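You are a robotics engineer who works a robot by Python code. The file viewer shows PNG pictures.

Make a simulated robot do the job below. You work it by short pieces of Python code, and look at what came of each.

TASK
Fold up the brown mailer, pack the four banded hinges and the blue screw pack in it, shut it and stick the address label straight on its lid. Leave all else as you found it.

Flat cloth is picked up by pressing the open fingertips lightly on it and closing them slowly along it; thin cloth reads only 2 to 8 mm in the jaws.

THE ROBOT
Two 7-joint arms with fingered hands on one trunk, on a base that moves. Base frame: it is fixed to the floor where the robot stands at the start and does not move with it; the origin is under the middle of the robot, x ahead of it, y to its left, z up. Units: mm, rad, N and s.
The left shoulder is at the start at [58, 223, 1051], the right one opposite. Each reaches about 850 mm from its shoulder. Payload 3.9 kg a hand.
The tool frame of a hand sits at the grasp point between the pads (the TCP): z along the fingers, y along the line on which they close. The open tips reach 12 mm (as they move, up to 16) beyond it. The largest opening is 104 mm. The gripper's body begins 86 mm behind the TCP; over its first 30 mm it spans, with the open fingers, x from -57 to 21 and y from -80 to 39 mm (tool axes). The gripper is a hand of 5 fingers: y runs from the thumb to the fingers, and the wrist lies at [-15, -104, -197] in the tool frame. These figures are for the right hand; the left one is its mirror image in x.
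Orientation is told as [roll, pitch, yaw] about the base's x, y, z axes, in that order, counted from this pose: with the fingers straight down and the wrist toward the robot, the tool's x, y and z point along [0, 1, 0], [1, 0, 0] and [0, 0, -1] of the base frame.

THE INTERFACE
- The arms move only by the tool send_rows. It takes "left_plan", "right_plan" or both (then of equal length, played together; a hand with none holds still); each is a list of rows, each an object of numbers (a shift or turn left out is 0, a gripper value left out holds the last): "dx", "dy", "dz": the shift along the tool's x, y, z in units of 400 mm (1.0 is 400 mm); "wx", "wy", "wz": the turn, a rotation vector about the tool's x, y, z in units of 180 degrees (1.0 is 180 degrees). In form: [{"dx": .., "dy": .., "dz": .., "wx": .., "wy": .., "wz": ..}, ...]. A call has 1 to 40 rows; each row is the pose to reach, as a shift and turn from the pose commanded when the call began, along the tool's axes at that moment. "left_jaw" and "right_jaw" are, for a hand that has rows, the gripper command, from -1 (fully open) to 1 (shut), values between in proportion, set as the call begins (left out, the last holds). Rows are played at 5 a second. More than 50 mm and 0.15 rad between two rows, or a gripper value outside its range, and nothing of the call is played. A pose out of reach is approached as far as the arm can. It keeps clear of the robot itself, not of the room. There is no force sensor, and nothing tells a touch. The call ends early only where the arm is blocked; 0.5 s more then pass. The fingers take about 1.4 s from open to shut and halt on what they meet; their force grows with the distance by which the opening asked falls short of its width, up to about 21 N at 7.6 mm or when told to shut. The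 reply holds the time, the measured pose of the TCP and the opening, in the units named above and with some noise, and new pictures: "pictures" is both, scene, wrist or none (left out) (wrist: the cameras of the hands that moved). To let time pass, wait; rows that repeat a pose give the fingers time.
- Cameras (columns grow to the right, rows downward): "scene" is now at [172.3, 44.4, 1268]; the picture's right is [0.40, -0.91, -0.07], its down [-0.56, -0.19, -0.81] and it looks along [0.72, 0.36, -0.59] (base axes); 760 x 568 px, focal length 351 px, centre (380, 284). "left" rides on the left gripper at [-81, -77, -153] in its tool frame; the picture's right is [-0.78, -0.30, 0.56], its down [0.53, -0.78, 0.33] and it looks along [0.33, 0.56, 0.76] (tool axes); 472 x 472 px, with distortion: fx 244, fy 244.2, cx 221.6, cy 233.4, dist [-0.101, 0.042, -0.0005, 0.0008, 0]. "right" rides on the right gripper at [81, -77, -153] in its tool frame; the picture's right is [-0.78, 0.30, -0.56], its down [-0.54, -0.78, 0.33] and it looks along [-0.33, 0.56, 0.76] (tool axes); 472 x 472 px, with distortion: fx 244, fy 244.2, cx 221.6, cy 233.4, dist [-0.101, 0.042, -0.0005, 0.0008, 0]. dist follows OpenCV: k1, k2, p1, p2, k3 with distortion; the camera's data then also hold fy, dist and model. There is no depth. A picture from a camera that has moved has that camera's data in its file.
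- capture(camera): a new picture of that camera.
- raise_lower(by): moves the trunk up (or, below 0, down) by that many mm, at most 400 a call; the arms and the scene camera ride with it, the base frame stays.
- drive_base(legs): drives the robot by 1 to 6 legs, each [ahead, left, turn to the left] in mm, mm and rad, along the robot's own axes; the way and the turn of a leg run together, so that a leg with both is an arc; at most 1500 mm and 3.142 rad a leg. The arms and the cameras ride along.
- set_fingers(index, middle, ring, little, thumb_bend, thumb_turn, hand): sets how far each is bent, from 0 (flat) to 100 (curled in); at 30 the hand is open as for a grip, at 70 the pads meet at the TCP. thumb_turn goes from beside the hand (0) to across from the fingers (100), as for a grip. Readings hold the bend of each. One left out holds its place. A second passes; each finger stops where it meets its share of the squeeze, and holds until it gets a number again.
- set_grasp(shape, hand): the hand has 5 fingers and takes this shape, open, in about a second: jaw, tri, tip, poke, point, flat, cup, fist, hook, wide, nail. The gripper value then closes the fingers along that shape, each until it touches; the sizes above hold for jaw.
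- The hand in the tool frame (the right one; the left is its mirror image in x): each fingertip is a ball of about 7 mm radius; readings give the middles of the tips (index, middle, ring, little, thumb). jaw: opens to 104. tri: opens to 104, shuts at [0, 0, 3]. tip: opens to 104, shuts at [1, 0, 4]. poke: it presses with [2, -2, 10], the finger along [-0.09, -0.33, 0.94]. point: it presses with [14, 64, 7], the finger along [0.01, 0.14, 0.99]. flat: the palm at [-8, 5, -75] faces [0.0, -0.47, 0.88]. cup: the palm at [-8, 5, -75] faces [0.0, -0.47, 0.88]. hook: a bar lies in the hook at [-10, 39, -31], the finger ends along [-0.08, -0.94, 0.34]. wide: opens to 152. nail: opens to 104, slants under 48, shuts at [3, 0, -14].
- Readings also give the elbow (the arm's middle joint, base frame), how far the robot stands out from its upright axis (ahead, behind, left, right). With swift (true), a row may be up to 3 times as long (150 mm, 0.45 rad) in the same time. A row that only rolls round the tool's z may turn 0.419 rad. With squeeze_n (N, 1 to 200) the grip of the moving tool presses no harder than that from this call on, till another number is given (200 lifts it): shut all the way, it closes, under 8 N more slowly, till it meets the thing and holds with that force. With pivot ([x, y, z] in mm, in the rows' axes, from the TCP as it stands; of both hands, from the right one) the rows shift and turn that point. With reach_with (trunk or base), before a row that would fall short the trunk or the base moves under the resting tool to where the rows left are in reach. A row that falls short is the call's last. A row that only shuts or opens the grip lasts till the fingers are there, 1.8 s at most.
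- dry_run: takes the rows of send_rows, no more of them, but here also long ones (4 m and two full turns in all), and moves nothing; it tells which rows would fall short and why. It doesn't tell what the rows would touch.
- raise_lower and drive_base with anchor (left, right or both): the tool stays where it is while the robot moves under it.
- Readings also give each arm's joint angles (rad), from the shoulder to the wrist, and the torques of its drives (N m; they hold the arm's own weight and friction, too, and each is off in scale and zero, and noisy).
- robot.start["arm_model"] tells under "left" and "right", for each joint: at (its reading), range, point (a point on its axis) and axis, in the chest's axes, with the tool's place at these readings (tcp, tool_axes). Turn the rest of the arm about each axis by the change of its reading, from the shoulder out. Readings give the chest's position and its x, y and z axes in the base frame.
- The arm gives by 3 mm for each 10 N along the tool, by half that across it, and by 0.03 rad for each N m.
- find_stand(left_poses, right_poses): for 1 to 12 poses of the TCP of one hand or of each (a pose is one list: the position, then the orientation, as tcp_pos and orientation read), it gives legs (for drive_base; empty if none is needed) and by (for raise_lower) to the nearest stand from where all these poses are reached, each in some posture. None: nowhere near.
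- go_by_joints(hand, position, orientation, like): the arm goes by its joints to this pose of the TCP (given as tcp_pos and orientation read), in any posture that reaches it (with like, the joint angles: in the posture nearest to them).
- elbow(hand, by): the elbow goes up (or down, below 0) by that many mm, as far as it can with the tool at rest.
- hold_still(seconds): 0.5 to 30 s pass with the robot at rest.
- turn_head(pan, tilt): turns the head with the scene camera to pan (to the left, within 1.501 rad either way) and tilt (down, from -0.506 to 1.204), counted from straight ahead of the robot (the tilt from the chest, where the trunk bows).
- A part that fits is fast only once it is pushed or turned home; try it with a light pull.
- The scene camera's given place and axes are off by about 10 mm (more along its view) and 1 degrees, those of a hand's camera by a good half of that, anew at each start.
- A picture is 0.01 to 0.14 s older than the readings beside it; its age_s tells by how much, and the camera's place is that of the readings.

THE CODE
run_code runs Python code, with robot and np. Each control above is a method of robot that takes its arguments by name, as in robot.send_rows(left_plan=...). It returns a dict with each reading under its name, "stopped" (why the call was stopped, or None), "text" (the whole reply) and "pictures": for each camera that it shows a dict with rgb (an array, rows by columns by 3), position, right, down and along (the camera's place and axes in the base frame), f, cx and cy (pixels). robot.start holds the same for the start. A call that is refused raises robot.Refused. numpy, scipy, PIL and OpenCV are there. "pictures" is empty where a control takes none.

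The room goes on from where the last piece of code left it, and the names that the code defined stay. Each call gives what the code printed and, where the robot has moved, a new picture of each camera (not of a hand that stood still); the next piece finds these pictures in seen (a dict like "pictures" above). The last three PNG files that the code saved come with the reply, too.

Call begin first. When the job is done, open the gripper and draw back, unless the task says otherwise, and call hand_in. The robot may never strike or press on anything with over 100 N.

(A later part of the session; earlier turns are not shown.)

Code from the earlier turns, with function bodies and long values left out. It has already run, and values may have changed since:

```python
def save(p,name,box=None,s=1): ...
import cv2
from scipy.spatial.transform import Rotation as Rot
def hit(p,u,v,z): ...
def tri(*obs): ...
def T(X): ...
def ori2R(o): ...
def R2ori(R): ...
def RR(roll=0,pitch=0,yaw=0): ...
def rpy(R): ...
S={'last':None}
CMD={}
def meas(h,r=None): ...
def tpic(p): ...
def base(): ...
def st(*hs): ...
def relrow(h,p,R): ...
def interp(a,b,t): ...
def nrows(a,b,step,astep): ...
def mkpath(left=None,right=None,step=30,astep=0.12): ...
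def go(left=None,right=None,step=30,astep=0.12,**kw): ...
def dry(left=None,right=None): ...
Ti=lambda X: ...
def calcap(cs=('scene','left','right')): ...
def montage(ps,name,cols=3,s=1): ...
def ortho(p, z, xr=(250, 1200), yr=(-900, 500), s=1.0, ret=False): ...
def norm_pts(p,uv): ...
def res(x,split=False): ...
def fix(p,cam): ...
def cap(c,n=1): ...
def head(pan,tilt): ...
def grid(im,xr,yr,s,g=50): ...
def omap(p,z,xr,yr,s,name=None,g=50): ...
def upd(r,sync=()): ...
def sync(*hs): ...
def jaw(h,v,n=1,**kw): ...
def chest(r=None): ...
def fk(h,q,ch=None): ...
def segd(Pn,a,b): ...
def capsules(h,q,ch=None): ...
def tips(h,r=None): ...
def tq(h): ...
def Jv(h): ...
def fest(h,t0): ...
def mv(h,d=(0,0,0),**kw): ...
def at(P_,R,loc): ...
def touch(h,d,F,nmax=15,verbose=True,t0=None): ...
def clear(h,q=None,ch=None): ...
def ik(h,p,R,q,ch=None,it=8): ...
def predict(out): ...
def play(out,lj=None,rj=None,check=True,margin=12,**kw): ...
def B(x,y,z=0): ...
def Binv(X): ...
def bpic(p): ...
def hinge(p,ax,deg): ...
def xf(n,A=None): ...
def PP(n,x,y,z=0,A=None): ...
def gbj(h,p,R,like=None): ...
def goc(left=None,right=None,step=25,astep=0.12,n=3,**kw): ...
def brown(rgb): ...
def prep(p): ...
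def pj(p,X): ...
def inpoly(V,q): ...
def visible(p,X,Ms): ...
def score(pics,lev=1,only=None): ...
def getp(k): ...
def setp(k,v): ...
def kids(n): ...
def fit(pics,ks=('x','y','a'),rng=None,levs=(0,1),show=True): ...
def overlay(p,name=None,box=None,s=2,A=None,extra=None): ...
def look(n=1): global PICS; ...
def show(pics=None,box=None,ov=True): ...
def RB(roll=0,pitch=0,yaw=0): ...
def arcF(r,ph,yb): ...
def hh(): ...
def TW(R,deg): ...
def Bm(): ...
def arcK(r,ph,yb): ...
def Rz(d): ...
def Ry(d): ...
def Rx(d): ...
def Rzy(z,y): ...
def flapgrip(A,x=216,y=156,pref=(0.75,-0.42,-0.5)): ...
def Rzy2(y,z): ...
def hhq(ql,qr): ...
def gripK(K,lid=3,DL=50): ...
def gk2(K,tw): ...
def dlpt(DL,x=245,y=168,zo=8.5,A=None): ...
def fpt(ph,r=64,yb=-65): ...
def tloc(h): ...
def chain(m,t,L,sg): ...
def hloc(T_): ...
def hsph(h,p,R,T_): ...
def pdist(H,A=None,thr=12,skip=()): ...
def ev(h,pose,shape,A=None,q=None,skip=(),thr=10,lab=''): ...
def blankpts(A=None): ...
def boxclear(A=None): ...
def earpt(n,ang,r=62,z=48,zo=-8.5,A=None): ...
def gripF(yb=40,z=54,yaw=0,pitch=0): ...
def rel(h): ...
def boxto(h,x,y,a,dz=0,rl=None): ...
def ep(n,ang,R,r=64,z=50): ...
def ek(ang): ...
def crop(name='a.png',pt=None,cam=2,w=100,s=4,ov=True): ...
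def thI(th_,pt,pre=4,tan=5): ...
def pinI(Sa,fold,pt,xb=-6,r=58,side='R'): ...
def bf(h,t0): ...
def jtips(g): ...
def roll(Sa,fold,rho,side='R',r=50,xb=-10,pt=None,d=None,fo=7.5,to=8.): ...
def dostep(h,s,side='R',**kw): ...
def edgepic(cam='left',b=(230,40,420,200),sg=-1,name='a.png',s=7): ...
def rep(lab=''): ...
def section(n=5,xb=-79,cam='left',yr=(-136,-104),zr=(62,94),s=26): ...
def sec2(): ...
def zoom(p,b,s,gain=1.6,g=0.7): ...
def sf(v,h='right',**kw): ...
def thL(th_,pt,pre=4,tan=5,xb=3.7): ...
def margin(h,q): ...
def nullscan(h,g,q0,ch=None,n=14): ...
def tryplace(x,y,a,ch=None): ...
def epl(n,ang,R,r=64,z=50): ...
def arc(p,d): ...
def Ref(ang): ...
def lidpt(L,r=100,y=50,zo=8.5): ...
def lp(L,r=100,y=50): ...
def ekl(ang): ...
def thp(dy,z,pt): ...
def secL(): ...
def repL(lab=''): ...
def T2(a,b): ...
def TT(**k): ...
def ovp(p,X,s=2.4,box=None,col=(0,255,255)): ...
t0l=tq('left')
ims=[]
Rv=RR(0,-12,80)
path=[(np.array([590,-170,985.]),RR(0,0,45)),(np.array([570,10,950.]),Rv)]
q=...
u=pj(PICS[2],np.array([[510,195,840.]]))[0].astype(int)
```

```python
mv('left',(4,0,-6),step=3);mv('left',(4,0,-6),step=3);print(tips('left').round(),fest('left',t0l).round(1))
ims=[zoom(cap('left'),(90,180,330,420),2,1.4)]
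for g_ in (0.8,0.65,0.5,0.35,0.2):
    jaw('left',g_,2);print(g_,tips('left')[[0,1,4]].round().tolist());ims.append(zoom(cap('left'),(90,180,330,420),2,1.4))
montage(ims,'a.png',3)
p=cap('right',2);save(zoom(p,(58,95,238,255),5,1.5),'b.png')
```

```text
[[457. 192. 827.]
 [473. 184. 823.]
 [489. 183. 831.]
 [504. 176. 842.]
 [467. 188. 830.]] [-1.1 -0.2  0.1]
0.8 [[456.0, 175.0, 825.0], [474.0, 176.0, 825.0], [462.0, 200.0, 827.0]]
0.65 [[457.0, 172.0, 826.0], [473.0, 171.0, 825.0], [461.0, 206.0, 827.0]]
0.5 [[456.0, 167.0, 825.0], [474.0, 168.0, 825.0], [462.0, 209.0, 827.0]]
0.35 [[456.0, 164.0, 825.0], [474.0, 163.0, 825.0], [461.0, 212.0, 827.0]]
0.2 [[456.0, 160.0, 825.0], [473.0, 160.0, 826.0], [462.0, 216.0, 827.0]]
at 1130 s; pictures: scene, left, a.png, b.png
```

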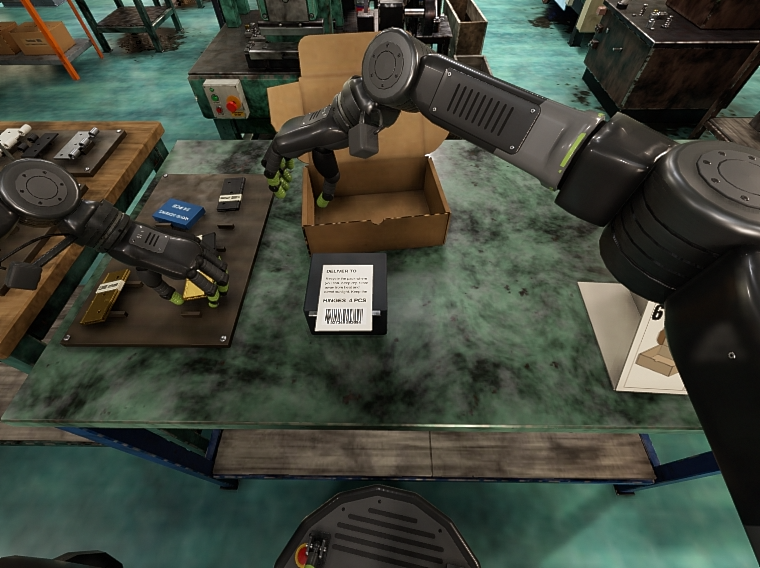

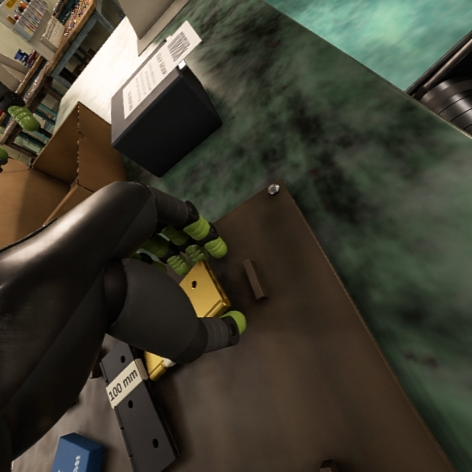

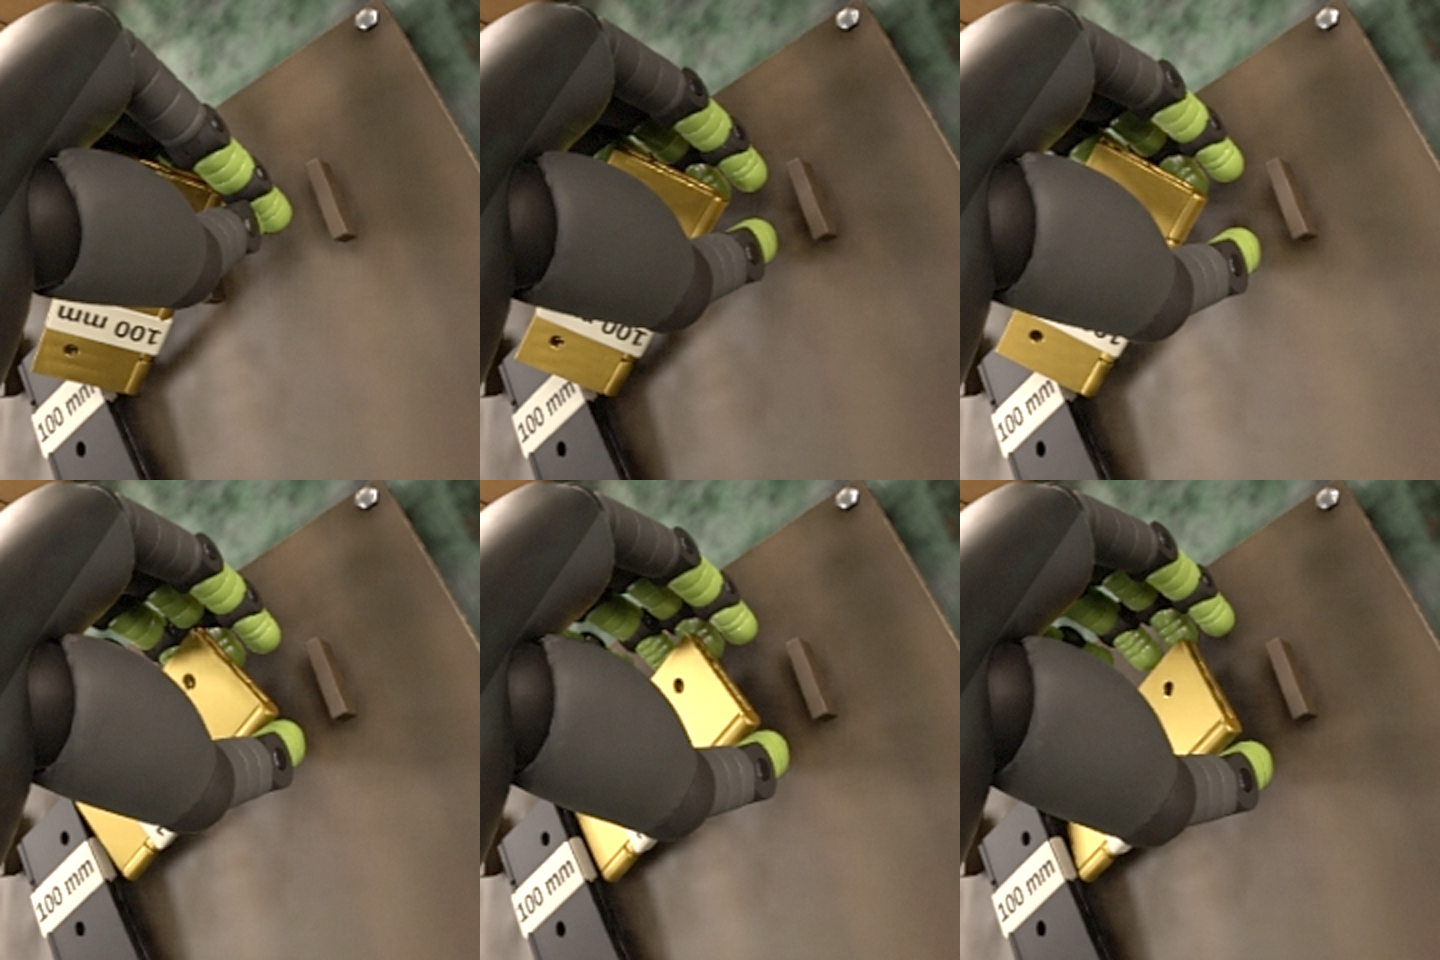

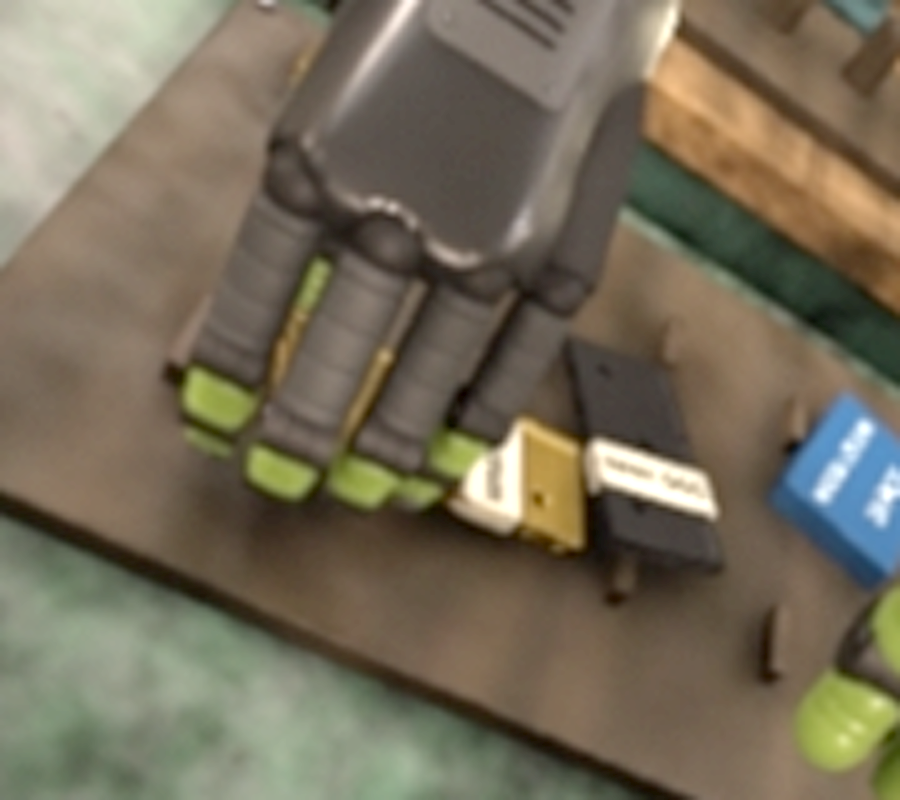

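```python
for g_ in (0.0,-0.2,-0.4): jaw('left',g_,2)
mv('left',(0,0,30),step=10);pa=cap('left',3)
goc(left=[(np.array([520,300,930.]),RR(0,5,-30))],step=25)
pc=cap('left',3);pb=cap('scene',3);pr_=cap('right',3)
def zc(p,X,w=70,s=6,gain=1.3):
    u=pj(p,np.array([X],float))[0].astype(int);b=(max(0,u[0]-w),max(0,u[1]-w));print('origin',b,'scale',s);return zoom(p,(b[0],b[1],b[0]+2*w,b[1]+2*w),s,gain)
montage([zc(pa,(505,195,820),90,5),zc(pc,(505,195,820),90,5)],'a.png',2);montage([zc(pb,(505,195,820),45,10),zc(pr_,(505,195,820),45,10)],'b.png',2)
```

```text
origin (np.int64(117), np.int64(230)) scale 5
origin (np.int64(248), np.int64(125)) scale 5
origin (np.int64(155), np.int64(234)) scale 10
origin (np.int64(95), np.int64(136)) scale 10
at 1137 s; pictures: scene, left, a.png, b.png
```

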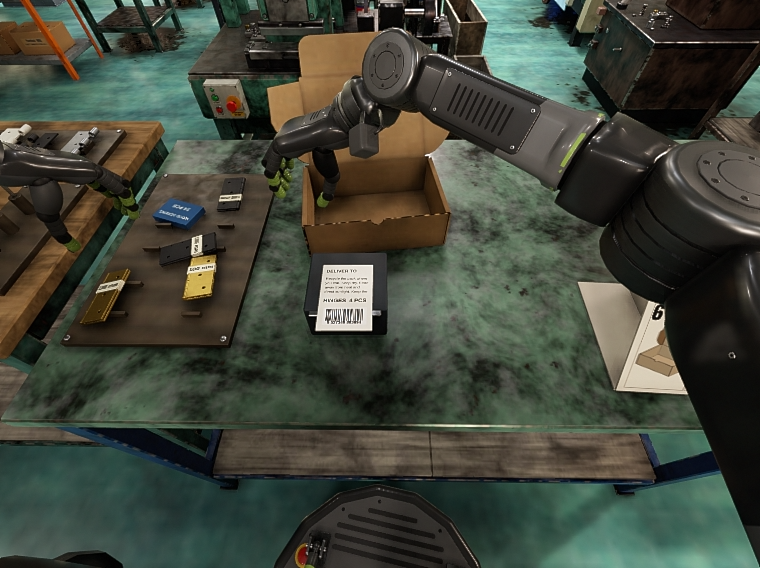

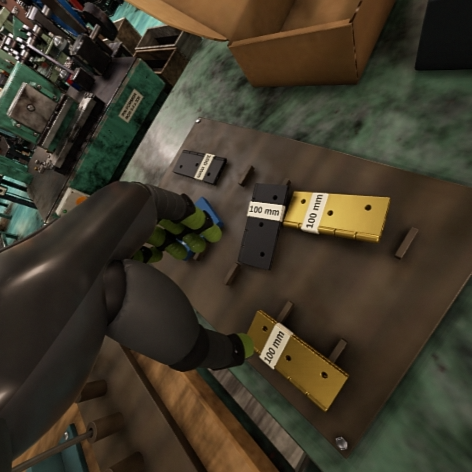

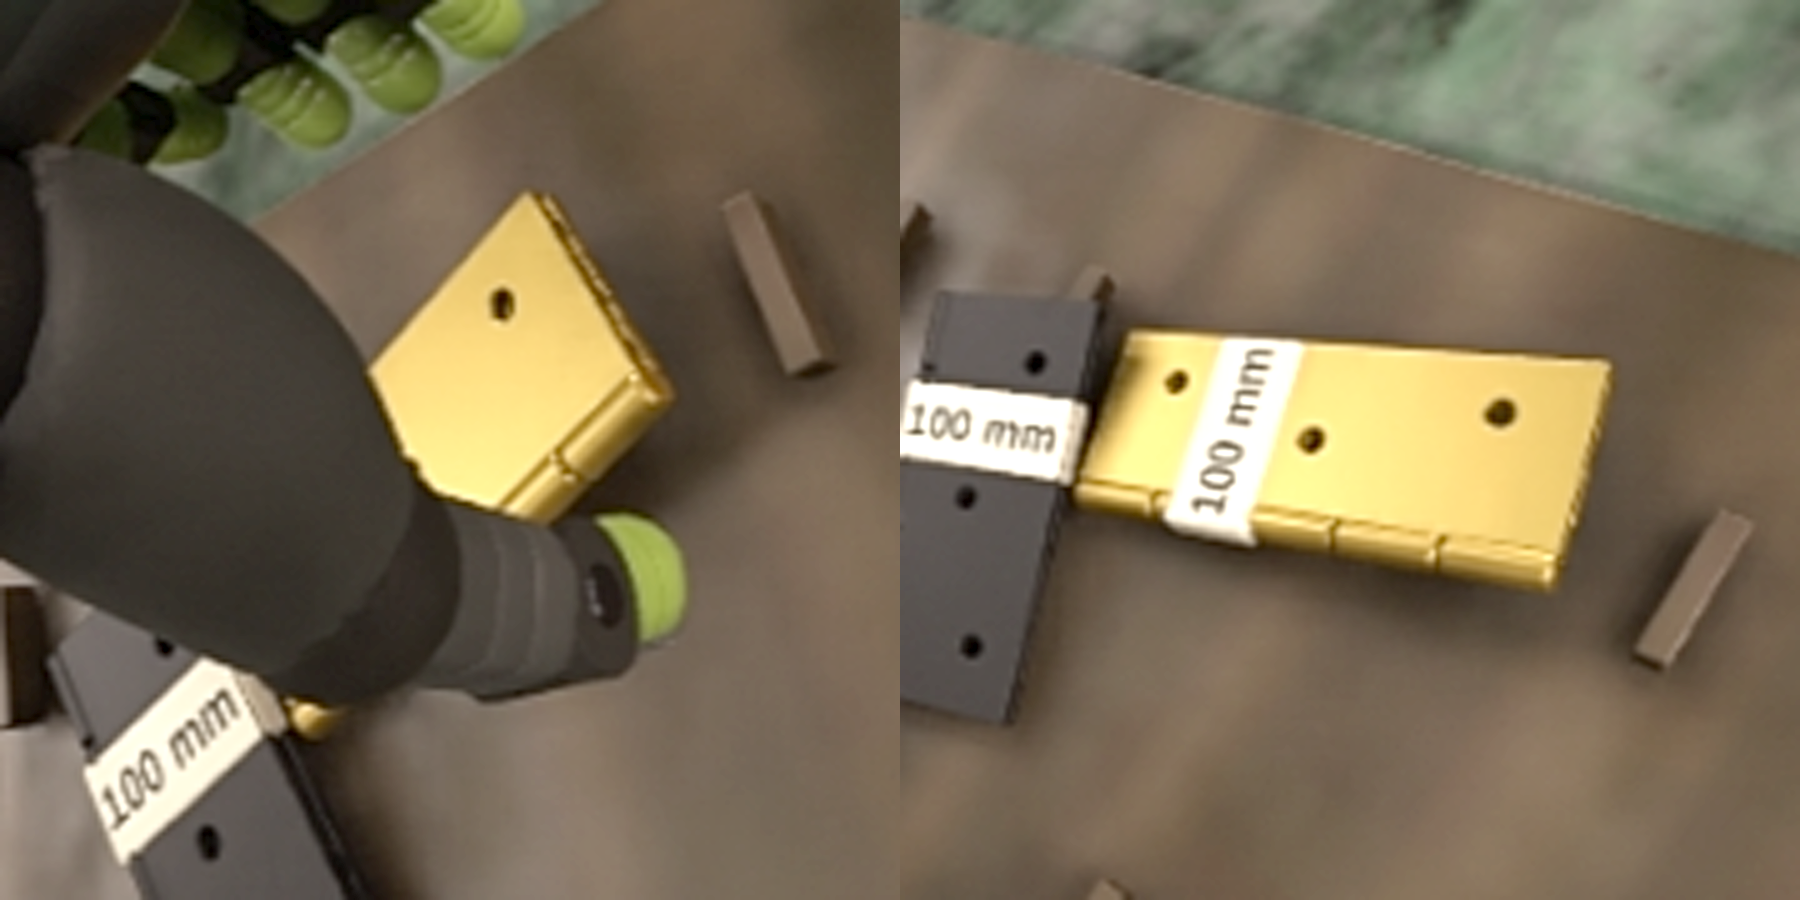

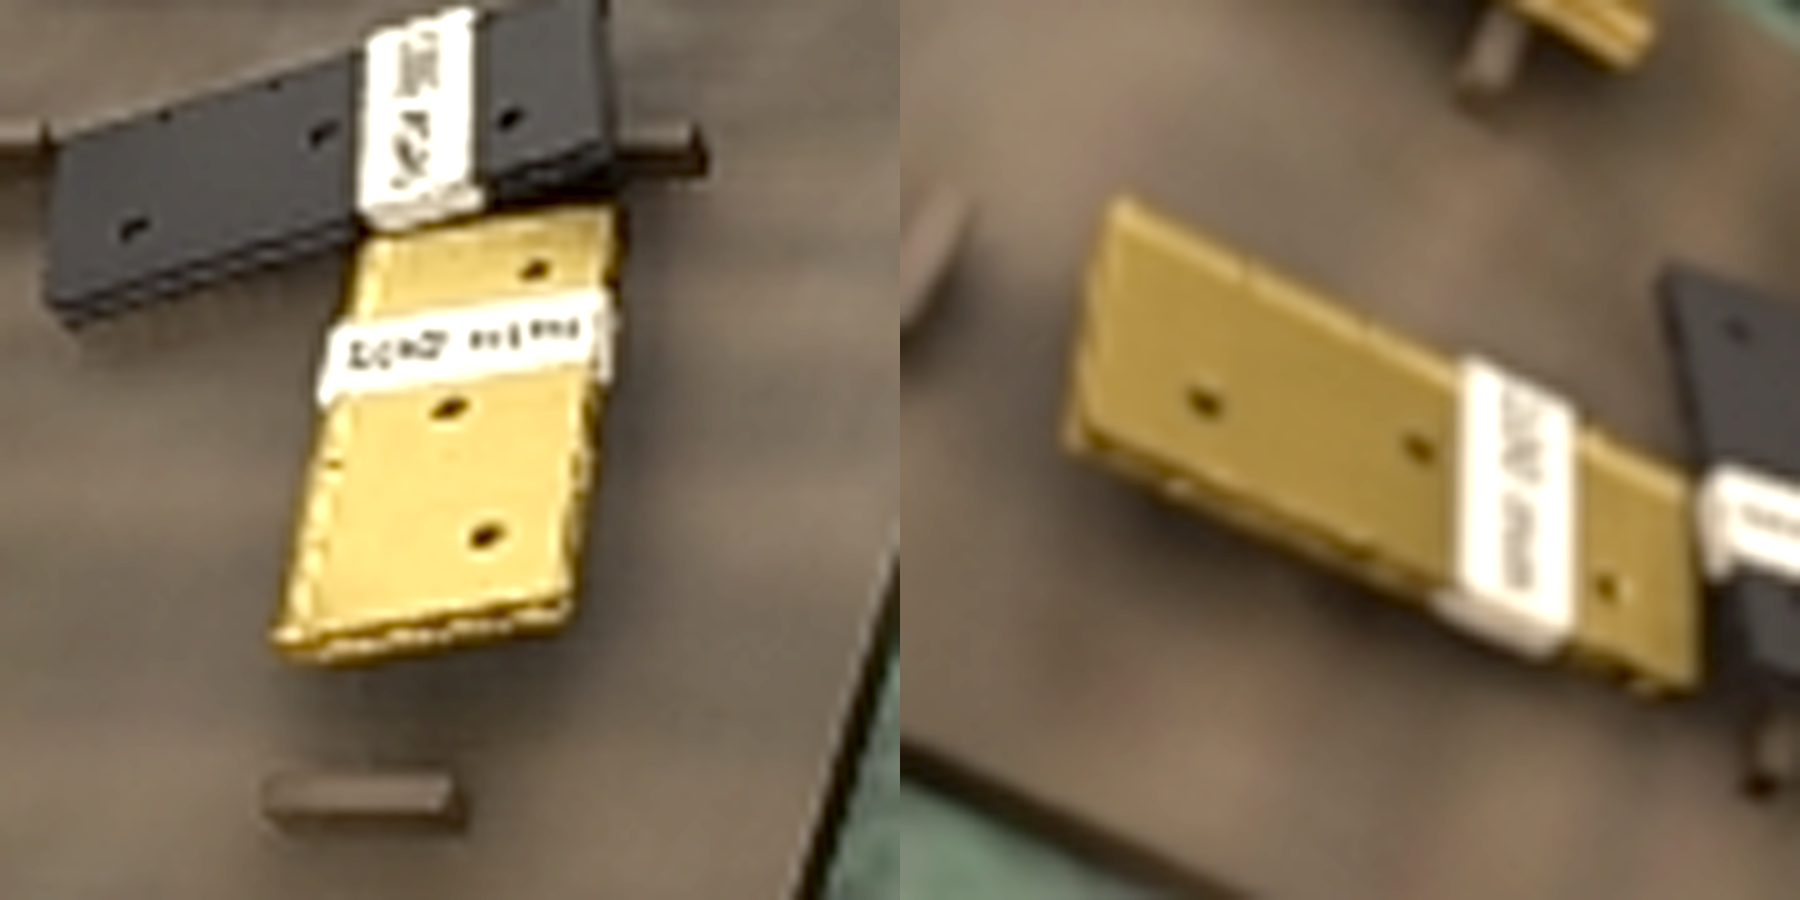

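```python
V={'a':(pa,(117,230),5),'c':(pc,(248,125),5),'b':(pb,(155,234),10),'r':(pr_,(95,136),10)}
def TZ(**k): return tri(*[(V[n][0],V[n][1][0]+(u[0]+.5)/V[n][2]-.5,V[n][1][1]+(u[1]+.5)/V[n][2]-.5) for n,u in k.items()])
res={}
for n,o in {'A':dict(a=(501,304),c=(600,412),b=(486,536),r=(305,402)),'A2':dict(a=(501,304),c=(600,412)),'B':dict(c=(411,440),b=(450,407),r=(518,449)),'C':dict(c=(277,381),b=(536,270),r=(708,586)),
 'free-top':dict(a=(530,192),c=(708,360),b=(570,590),r=(185,415)),'free-far':dict(c=(230,331),b=(611,209),r=(790,670)),
 'H2a':dict(a=(165,645),c=(136,361),b=(510,120)),'H2b':dict(a=(207,843),c=(66,496),b=(322,133)),'H2c':dict(c=(71,646),b=(135,229),r=(838,330)),'rib':dict(a=(724,207),c=(825,508),b=(440,772)),'rib2':dict(a=(787,375),c=(735,657),b=(268,775))}.items():
    X,e=TZ(**o);res[n]=X;print(n,X.round(1),e)
```

```text
A [481.5 179.1 831.5] [1.1, 0.8, 0.3, 0.1]
A2 [483.1 177.2 826.6] [0.5, 0.5]
B [511.9 196.9 826.4] [0.3, 0.3, 0.6]
C [546.7 195.  821.1] [0.3, 0.4, 0.4]
free-top [469.4 163.3 832.8] [1.4, 1.1, 1.8, 1.5]
free-far [563.5 187.9 819.1] [0.7, 0.9, 0.8]
H2a [576.8 205.7 827.1] [0.7, 0.5, 0.3]
H2b [576.1 240.7 824.2] [0.8, 0.4, 0.5]
H2c [556.8 269.8 820.6] [0.2, 0.2, 0.3]
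rib [442.1 178.2 821.8] [1.6, 1.1, 0.6]
rib2 [443.  207.4 819.4] [1.0, 0.8, 0.6]
at 1137 s; pictures: none, as the robot has not moved
```

```python
goc(right=[(np.array([590,-170,985.]),RR(0,0,45)),(np.array([625,-275,965.]),RR(0,5,10))],step=30)
Rg=RR(0,0,-76)
goc(left=[(np.array([480,235,900.]),Rg)],lj=1,step=25,squeeze_n=8);jaw('left',1,3)
TL_=np.array(S['last']['left_fingertips']);print(TL_.round(1))
def probe(x,y,z0,R,n=10):
    goc(left=[at((x,y,z0+30),R,TL_[1]),at((x,y,z0+11),R,TL_[1])],step=12)
    t=touch('left',(0,0,-1.2),2.5,n,verbose=False);T_=tips('left');print('touch',T_[:,2].round(1),fest('left',t).round(1),CMD['left'][0].round(1),meas('left')[0].round(1))
    mv('left',(0,0,35),step=15)
probe(475,245,809,Rg)
probe(508,194,828,Rg)
```

```text
[[ -5.8   3.5   4.1]
 [ 11.9   2.2   3. ]
 [ 27.9   3.6   0. ]
 [ 43.1   5.9 -12.6]
 [ -0.1  -4.9   2.5]]
touch [819.7 820.  823.  835.6 821.1] [-1.4  2.3  4.3] [462.9 244.3 821.8] [465.  242.1 823. ]
touch [839.1 839.4 842.4 855.1 840.5] [-0.9  1.8  4.5] [495.9 193.3 839.6] [496.  192.2 842.4]
at 1156 s; pictures: scene, right, left
```

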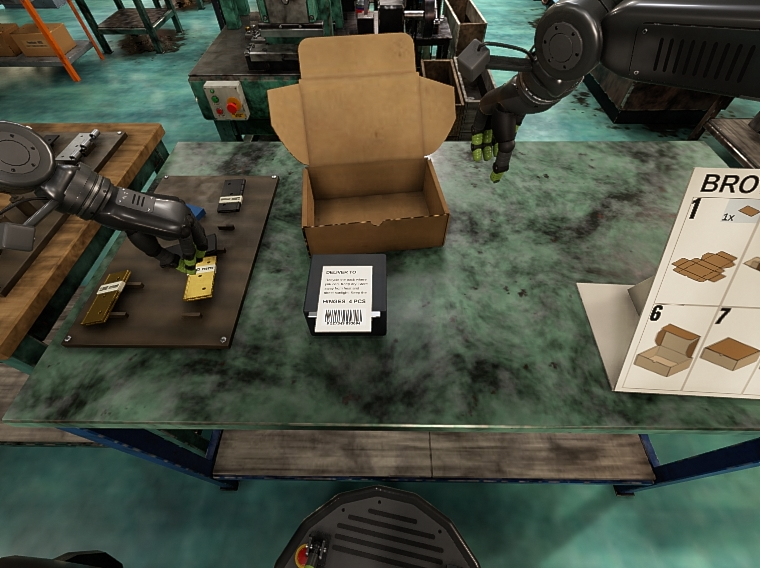

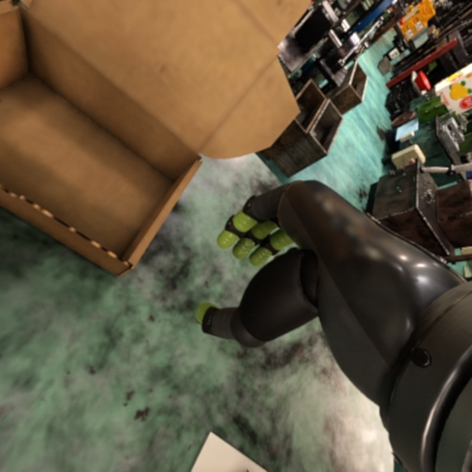

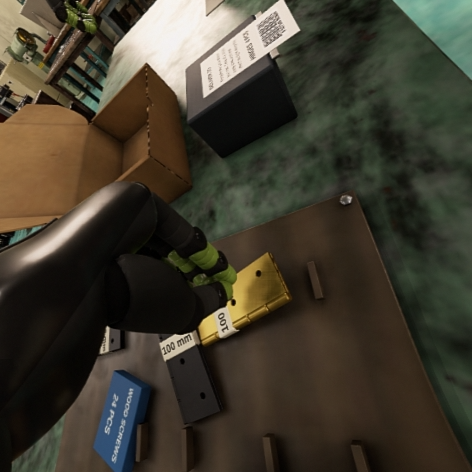

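```python
def Ry(d): return Rot.from_euler('y',d,degrees=True).as_matrix()
def Rx(d): return Rot.from_euler('x',d,degrees=True).as_matrix()
def hgrip(ctop,yaw,tilt=0,rollw=0,depth=3.,xo=3.):
    R=Rz(yaw)@Ry(tilt)@Rx(rollw)@RR(0,0,-90);return at(np.array(ctop,float),R,[xo,0,3.7-depth])
def goto_meas(h,g,n=1):
    go(**{h:g},step=8)
    for i in range(n):
        e=np.mean([meas(h,upd(robot.hold_still(seconds=0.5),()))[0] for k in range(2)],0)-g[0]
        if np.linalg.norm(e)>0.9: go(**{h:(CMD[h][0]-e,None)},step=8)
g=hgrip((512.1,195.3,826.3),13.7,9)
goc(left=[(g[0]+[0,0,45],g[1])],lj=-0.2,step=20);jaw('left',-0.2,3)
goc(left=[(g[0]+[0,0,14],g[1])],step=12);t0l=tq('left')
goto_meas('left',g);print(tips('left').round(1),fest('left',t0l).round(1))
ims=[zoom(cap('left'),(110,180,350,420),2.6,1.3)]
print(jaw('left',1,8,squeeze_n=6),tips('left').round(1))
ims.append(zoom(cap('left'),(110,180,350,420),2.6,1.3));montage(ims,'a.png',2)
```

```text
[[511.4 157.3 824.9]
 [527.3 161.3 822.8]
 [544.6 164.4 824.2]
 [560.4 168.  833.5]
 [497.7 233.8 825.7]] [-0.6 -0.1 -0.8]
38.5 [[507.3 170.2 825.5]
 [524.  173.  822.4]
 [541.3 177.6 823.1]
 [556.7 185.3 833.1]
 [500.7 224.6 824.6]]
at 1164 s; pictures: scene, left, a.png
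```

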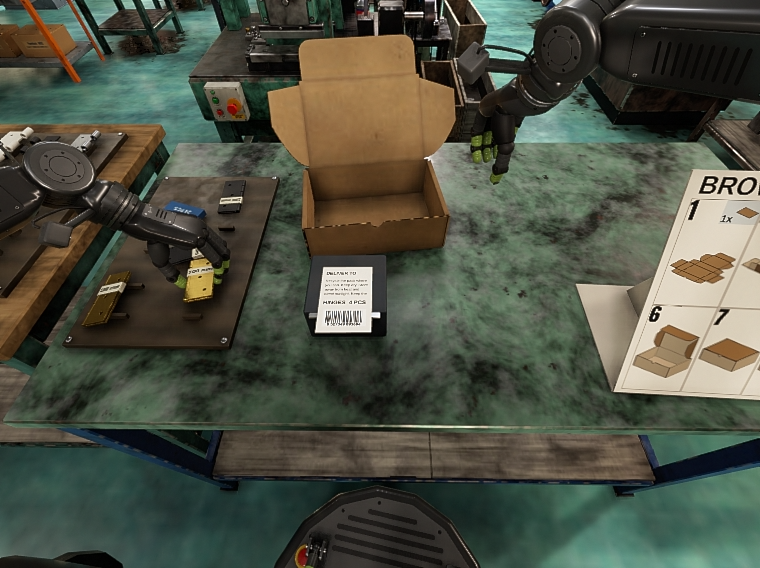

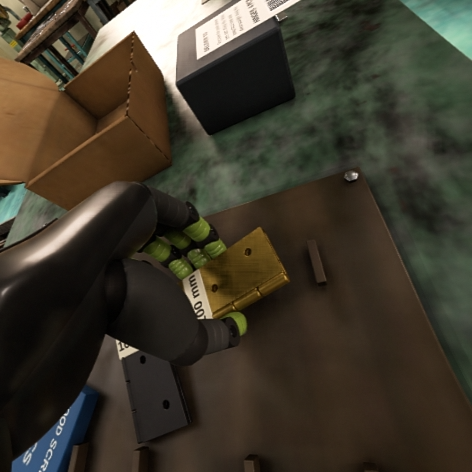

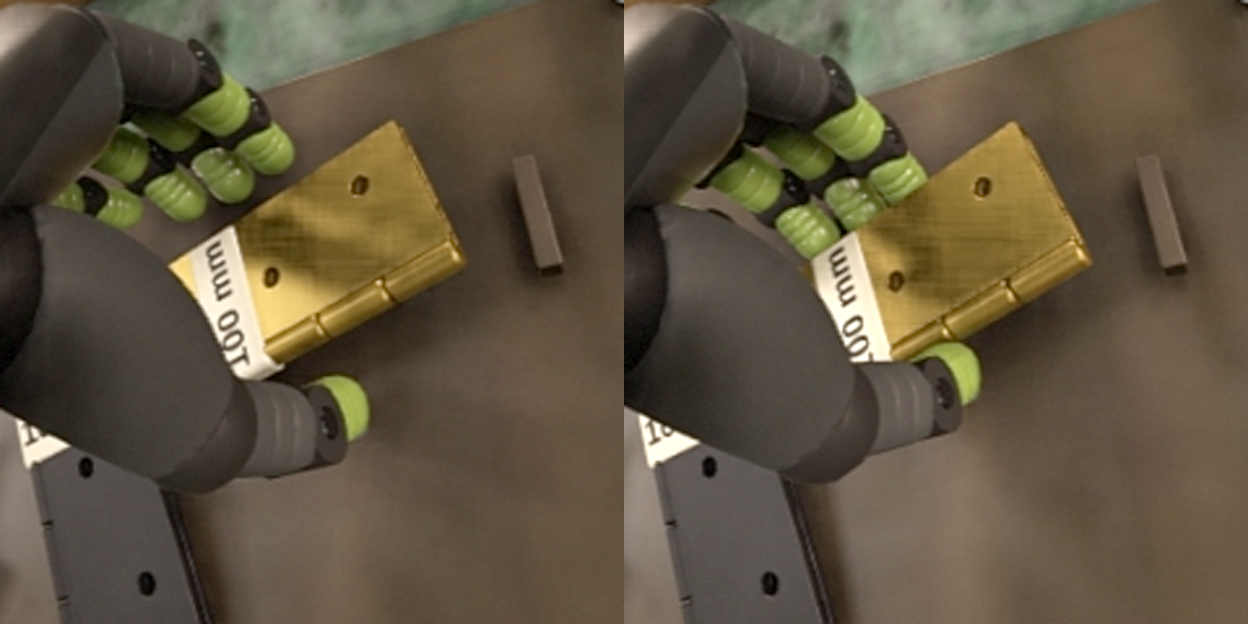

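```python
import inspect
print(jaw('left',1,2,squeeze_n=11)); st('left'); print(S['last']['left_fingertips'])
```

```text
37.3
left: p=[508.4 195.8 827.8] rpy=[ -9.1  -0.1 -76. ] err=[0.4 0.2 0.1] rot=[-0.1  0.1  0.3] w=37.3 elbow=[ 242.  404. 1057.]
    q [1.23, 1.339, -1.239, 1.557, 2.105, -1.216, -1.031] bend [56.0, 56.0, 57.0, 61.0, 55.0, 100.0]
  t 1164.3 base (array([ 10.801, -98.08 ]), -0.19499999999999995) chest [  17.  -98. 1097.] [-212.0, 179.0]
[[-6.7, 24.3, 3.3], [10.5, 25.7, 3.7], [26.9, 24.9, 0.4], [42.4, 20.9, -11.5], [0.1, -28.8, 2.8]]
at 1164 s; pictures: scene
```

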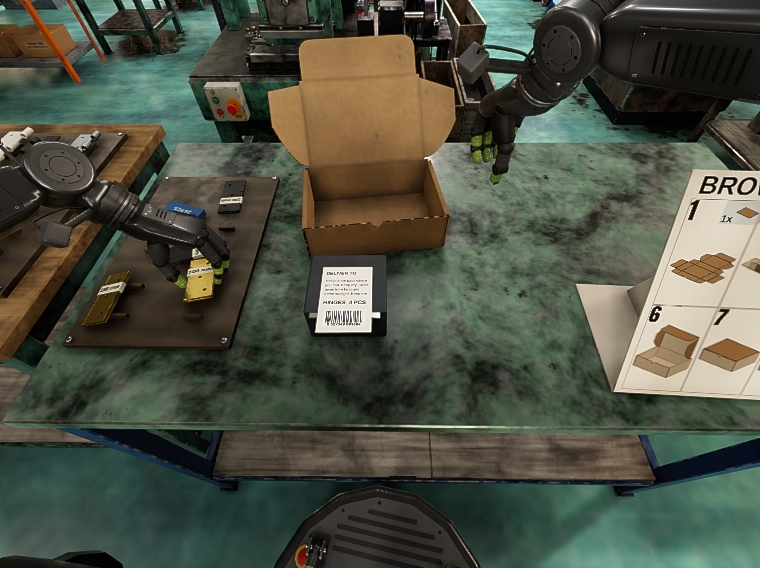

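```python
p0=cap('left',2)
t0=tq('left')
mv('left',(-3,0,6),step=4);print(S['last']['left_width'],fest('left',t0).round(1))
mv('left',(-5,0,10),step=5);print(S['last']['left_width'],fest('left',t0).round(1))
p1=cap('left',2);ps=cap('scene',2)
montage([zoom(p0,(100,100,380,380),3,1.2),zoom(p1,(100,100,380,380),3,1.2)],'a.png',2);save(zoom(ps,(60,170,300,350),4,1.3),'b.png')
```

```text
36.8 [ 0.1 -0.4 -2.3]
36.8 [-0.1 -0.4 -1.9]
at 1166 s; pictures: scene, left, a.png, b.png
```

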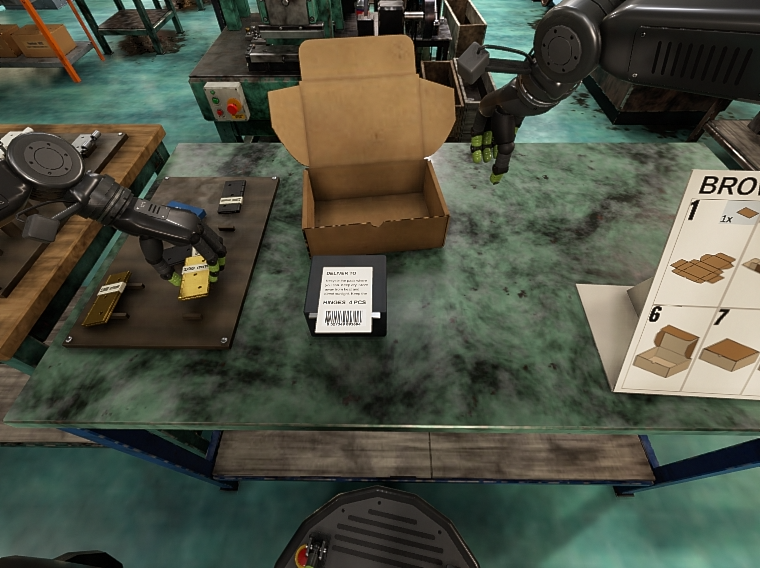

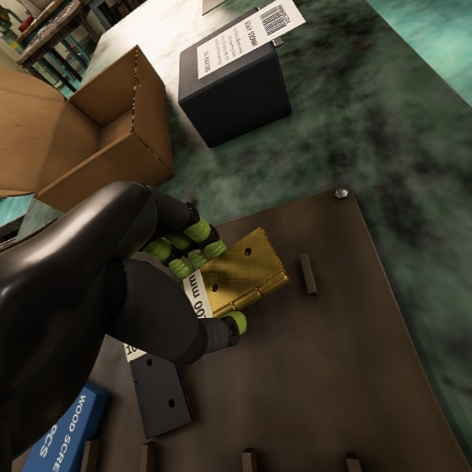

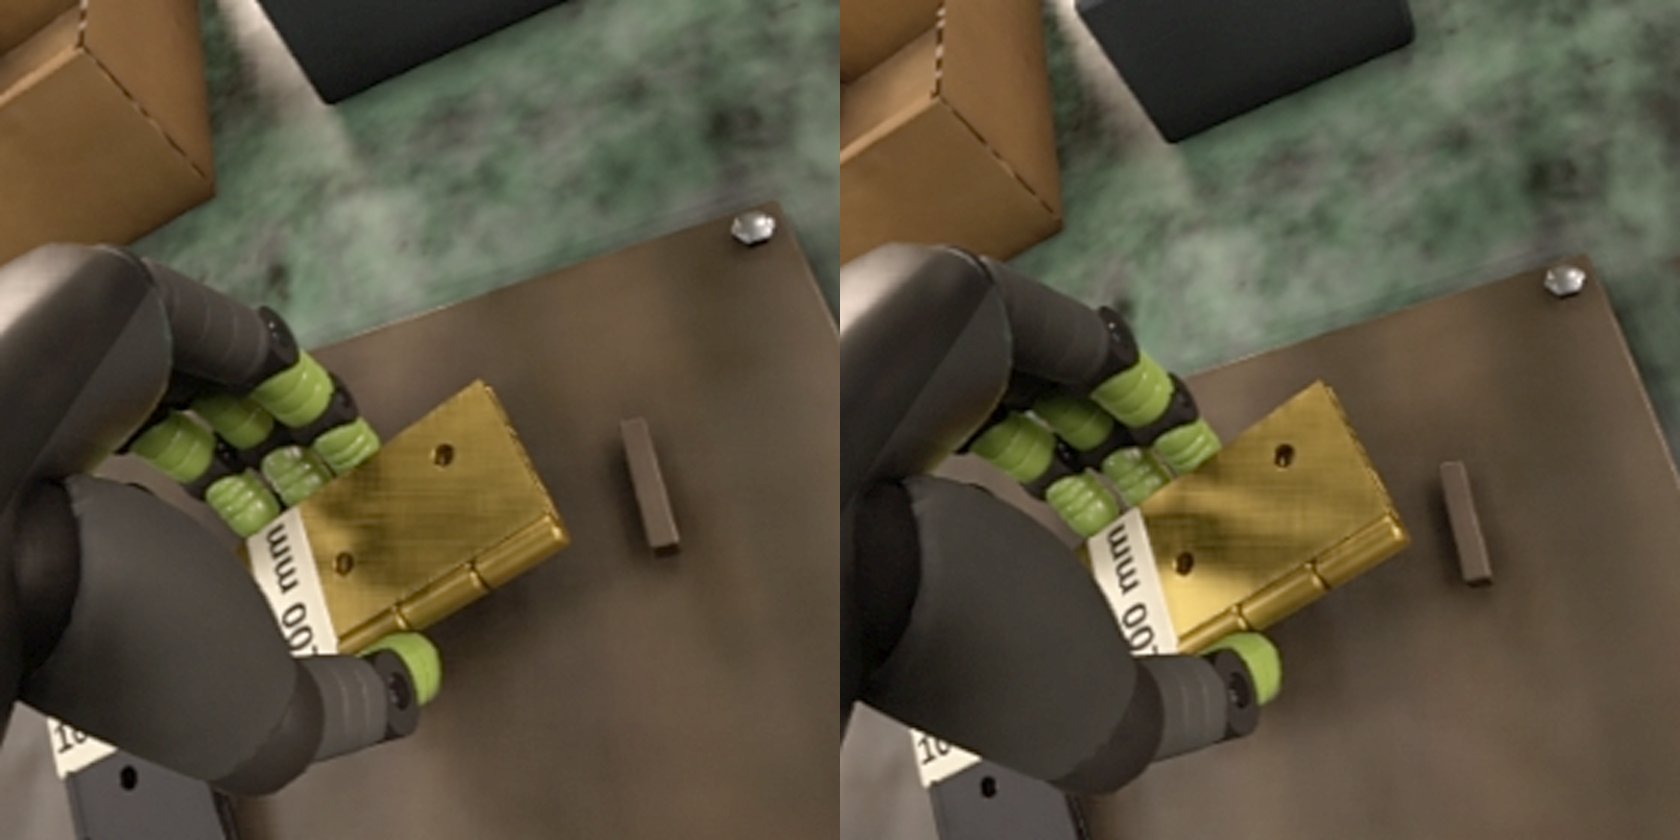

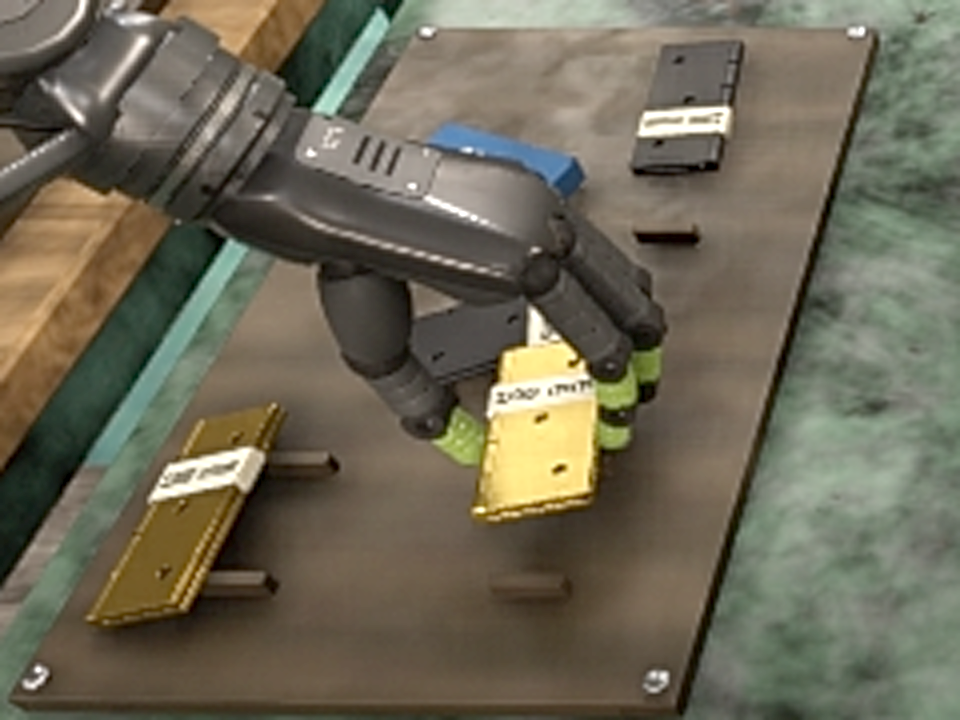

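```python
p,R=meas('left')
for a,b in [((260.7,226.7),(209.3,295)),((289.3,280),(178.3,298.3)),((248.3,251.7),(200,287)),((214.7,287.7),(195.5,274.3))]:
    X,e=tri((p1,a[0]-.33,a[1]-.33),(ps,b[0]-.37,b[1]-.37));print(X.round(1),e,(R.T@(X-p)).round(1))
goc(left=[(CMD['left'][0]+[0,0,25],None),((520,180,915),RB(0,0,-90))],step=10,astep=0.05)
print(S['last']['left_width'],S['last']['left_fingertips']);st('left')
p1=cap('left',2);ps=cap('scene',2);pr=cap('right',2)
montage([zoom(p1,(100,100,380,380),3,1.2),cv2.resize(pr['rgb'],None,fx=1.8,fy=1.8)],'a.png',2);save(zoom(ps,(60,120,300,300),4,1.3),'b.png')
```

```text
[461.4 159.1 845.9] [0.5, 0.5] [-45.2  24.5   5.7]
[450.  202.5 851. ] [1.1, 1.1] [-46.6 -20.4   0.8]
[473.3 176.7 849.1] [0.6, 0.6] [-30.   10.3   0.2]
[502.9 195.4 844.2] [0.4, 0.4] [ 3.5 -0.7 -0.3]
37.4 [[-6.7, 24.3, 3.3], [9.7, 24.1, 4.1], [26.9, 24.7, -0.2], [42.4, 20.9, -11.5], [-1.2, -29.5, 3.0]]
left: p=[522.1 178.3 916.3] rpy=[ -0.1  -0.1 -82.3] err=[ 2.1 -1.7  1.3] rot=[-0.1  0.1  0.2] w=37.4 elbow=[ 248.  402. 1072.]
    q [1.367, 1.335, -1.117, 1.648, 2.037, -1.346, -0.979] bend [57.0, 56.0, 57.0, 61.0, 55.0, 100.0]
  t 1169.3 base (array([ 10.801, -98.08 ]), -0.19499999999999995) chest [  18.  -98. 1097.] [-212.0, 179.0]
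at 1169 s; pictures: scene, left, a.png, b.png
```

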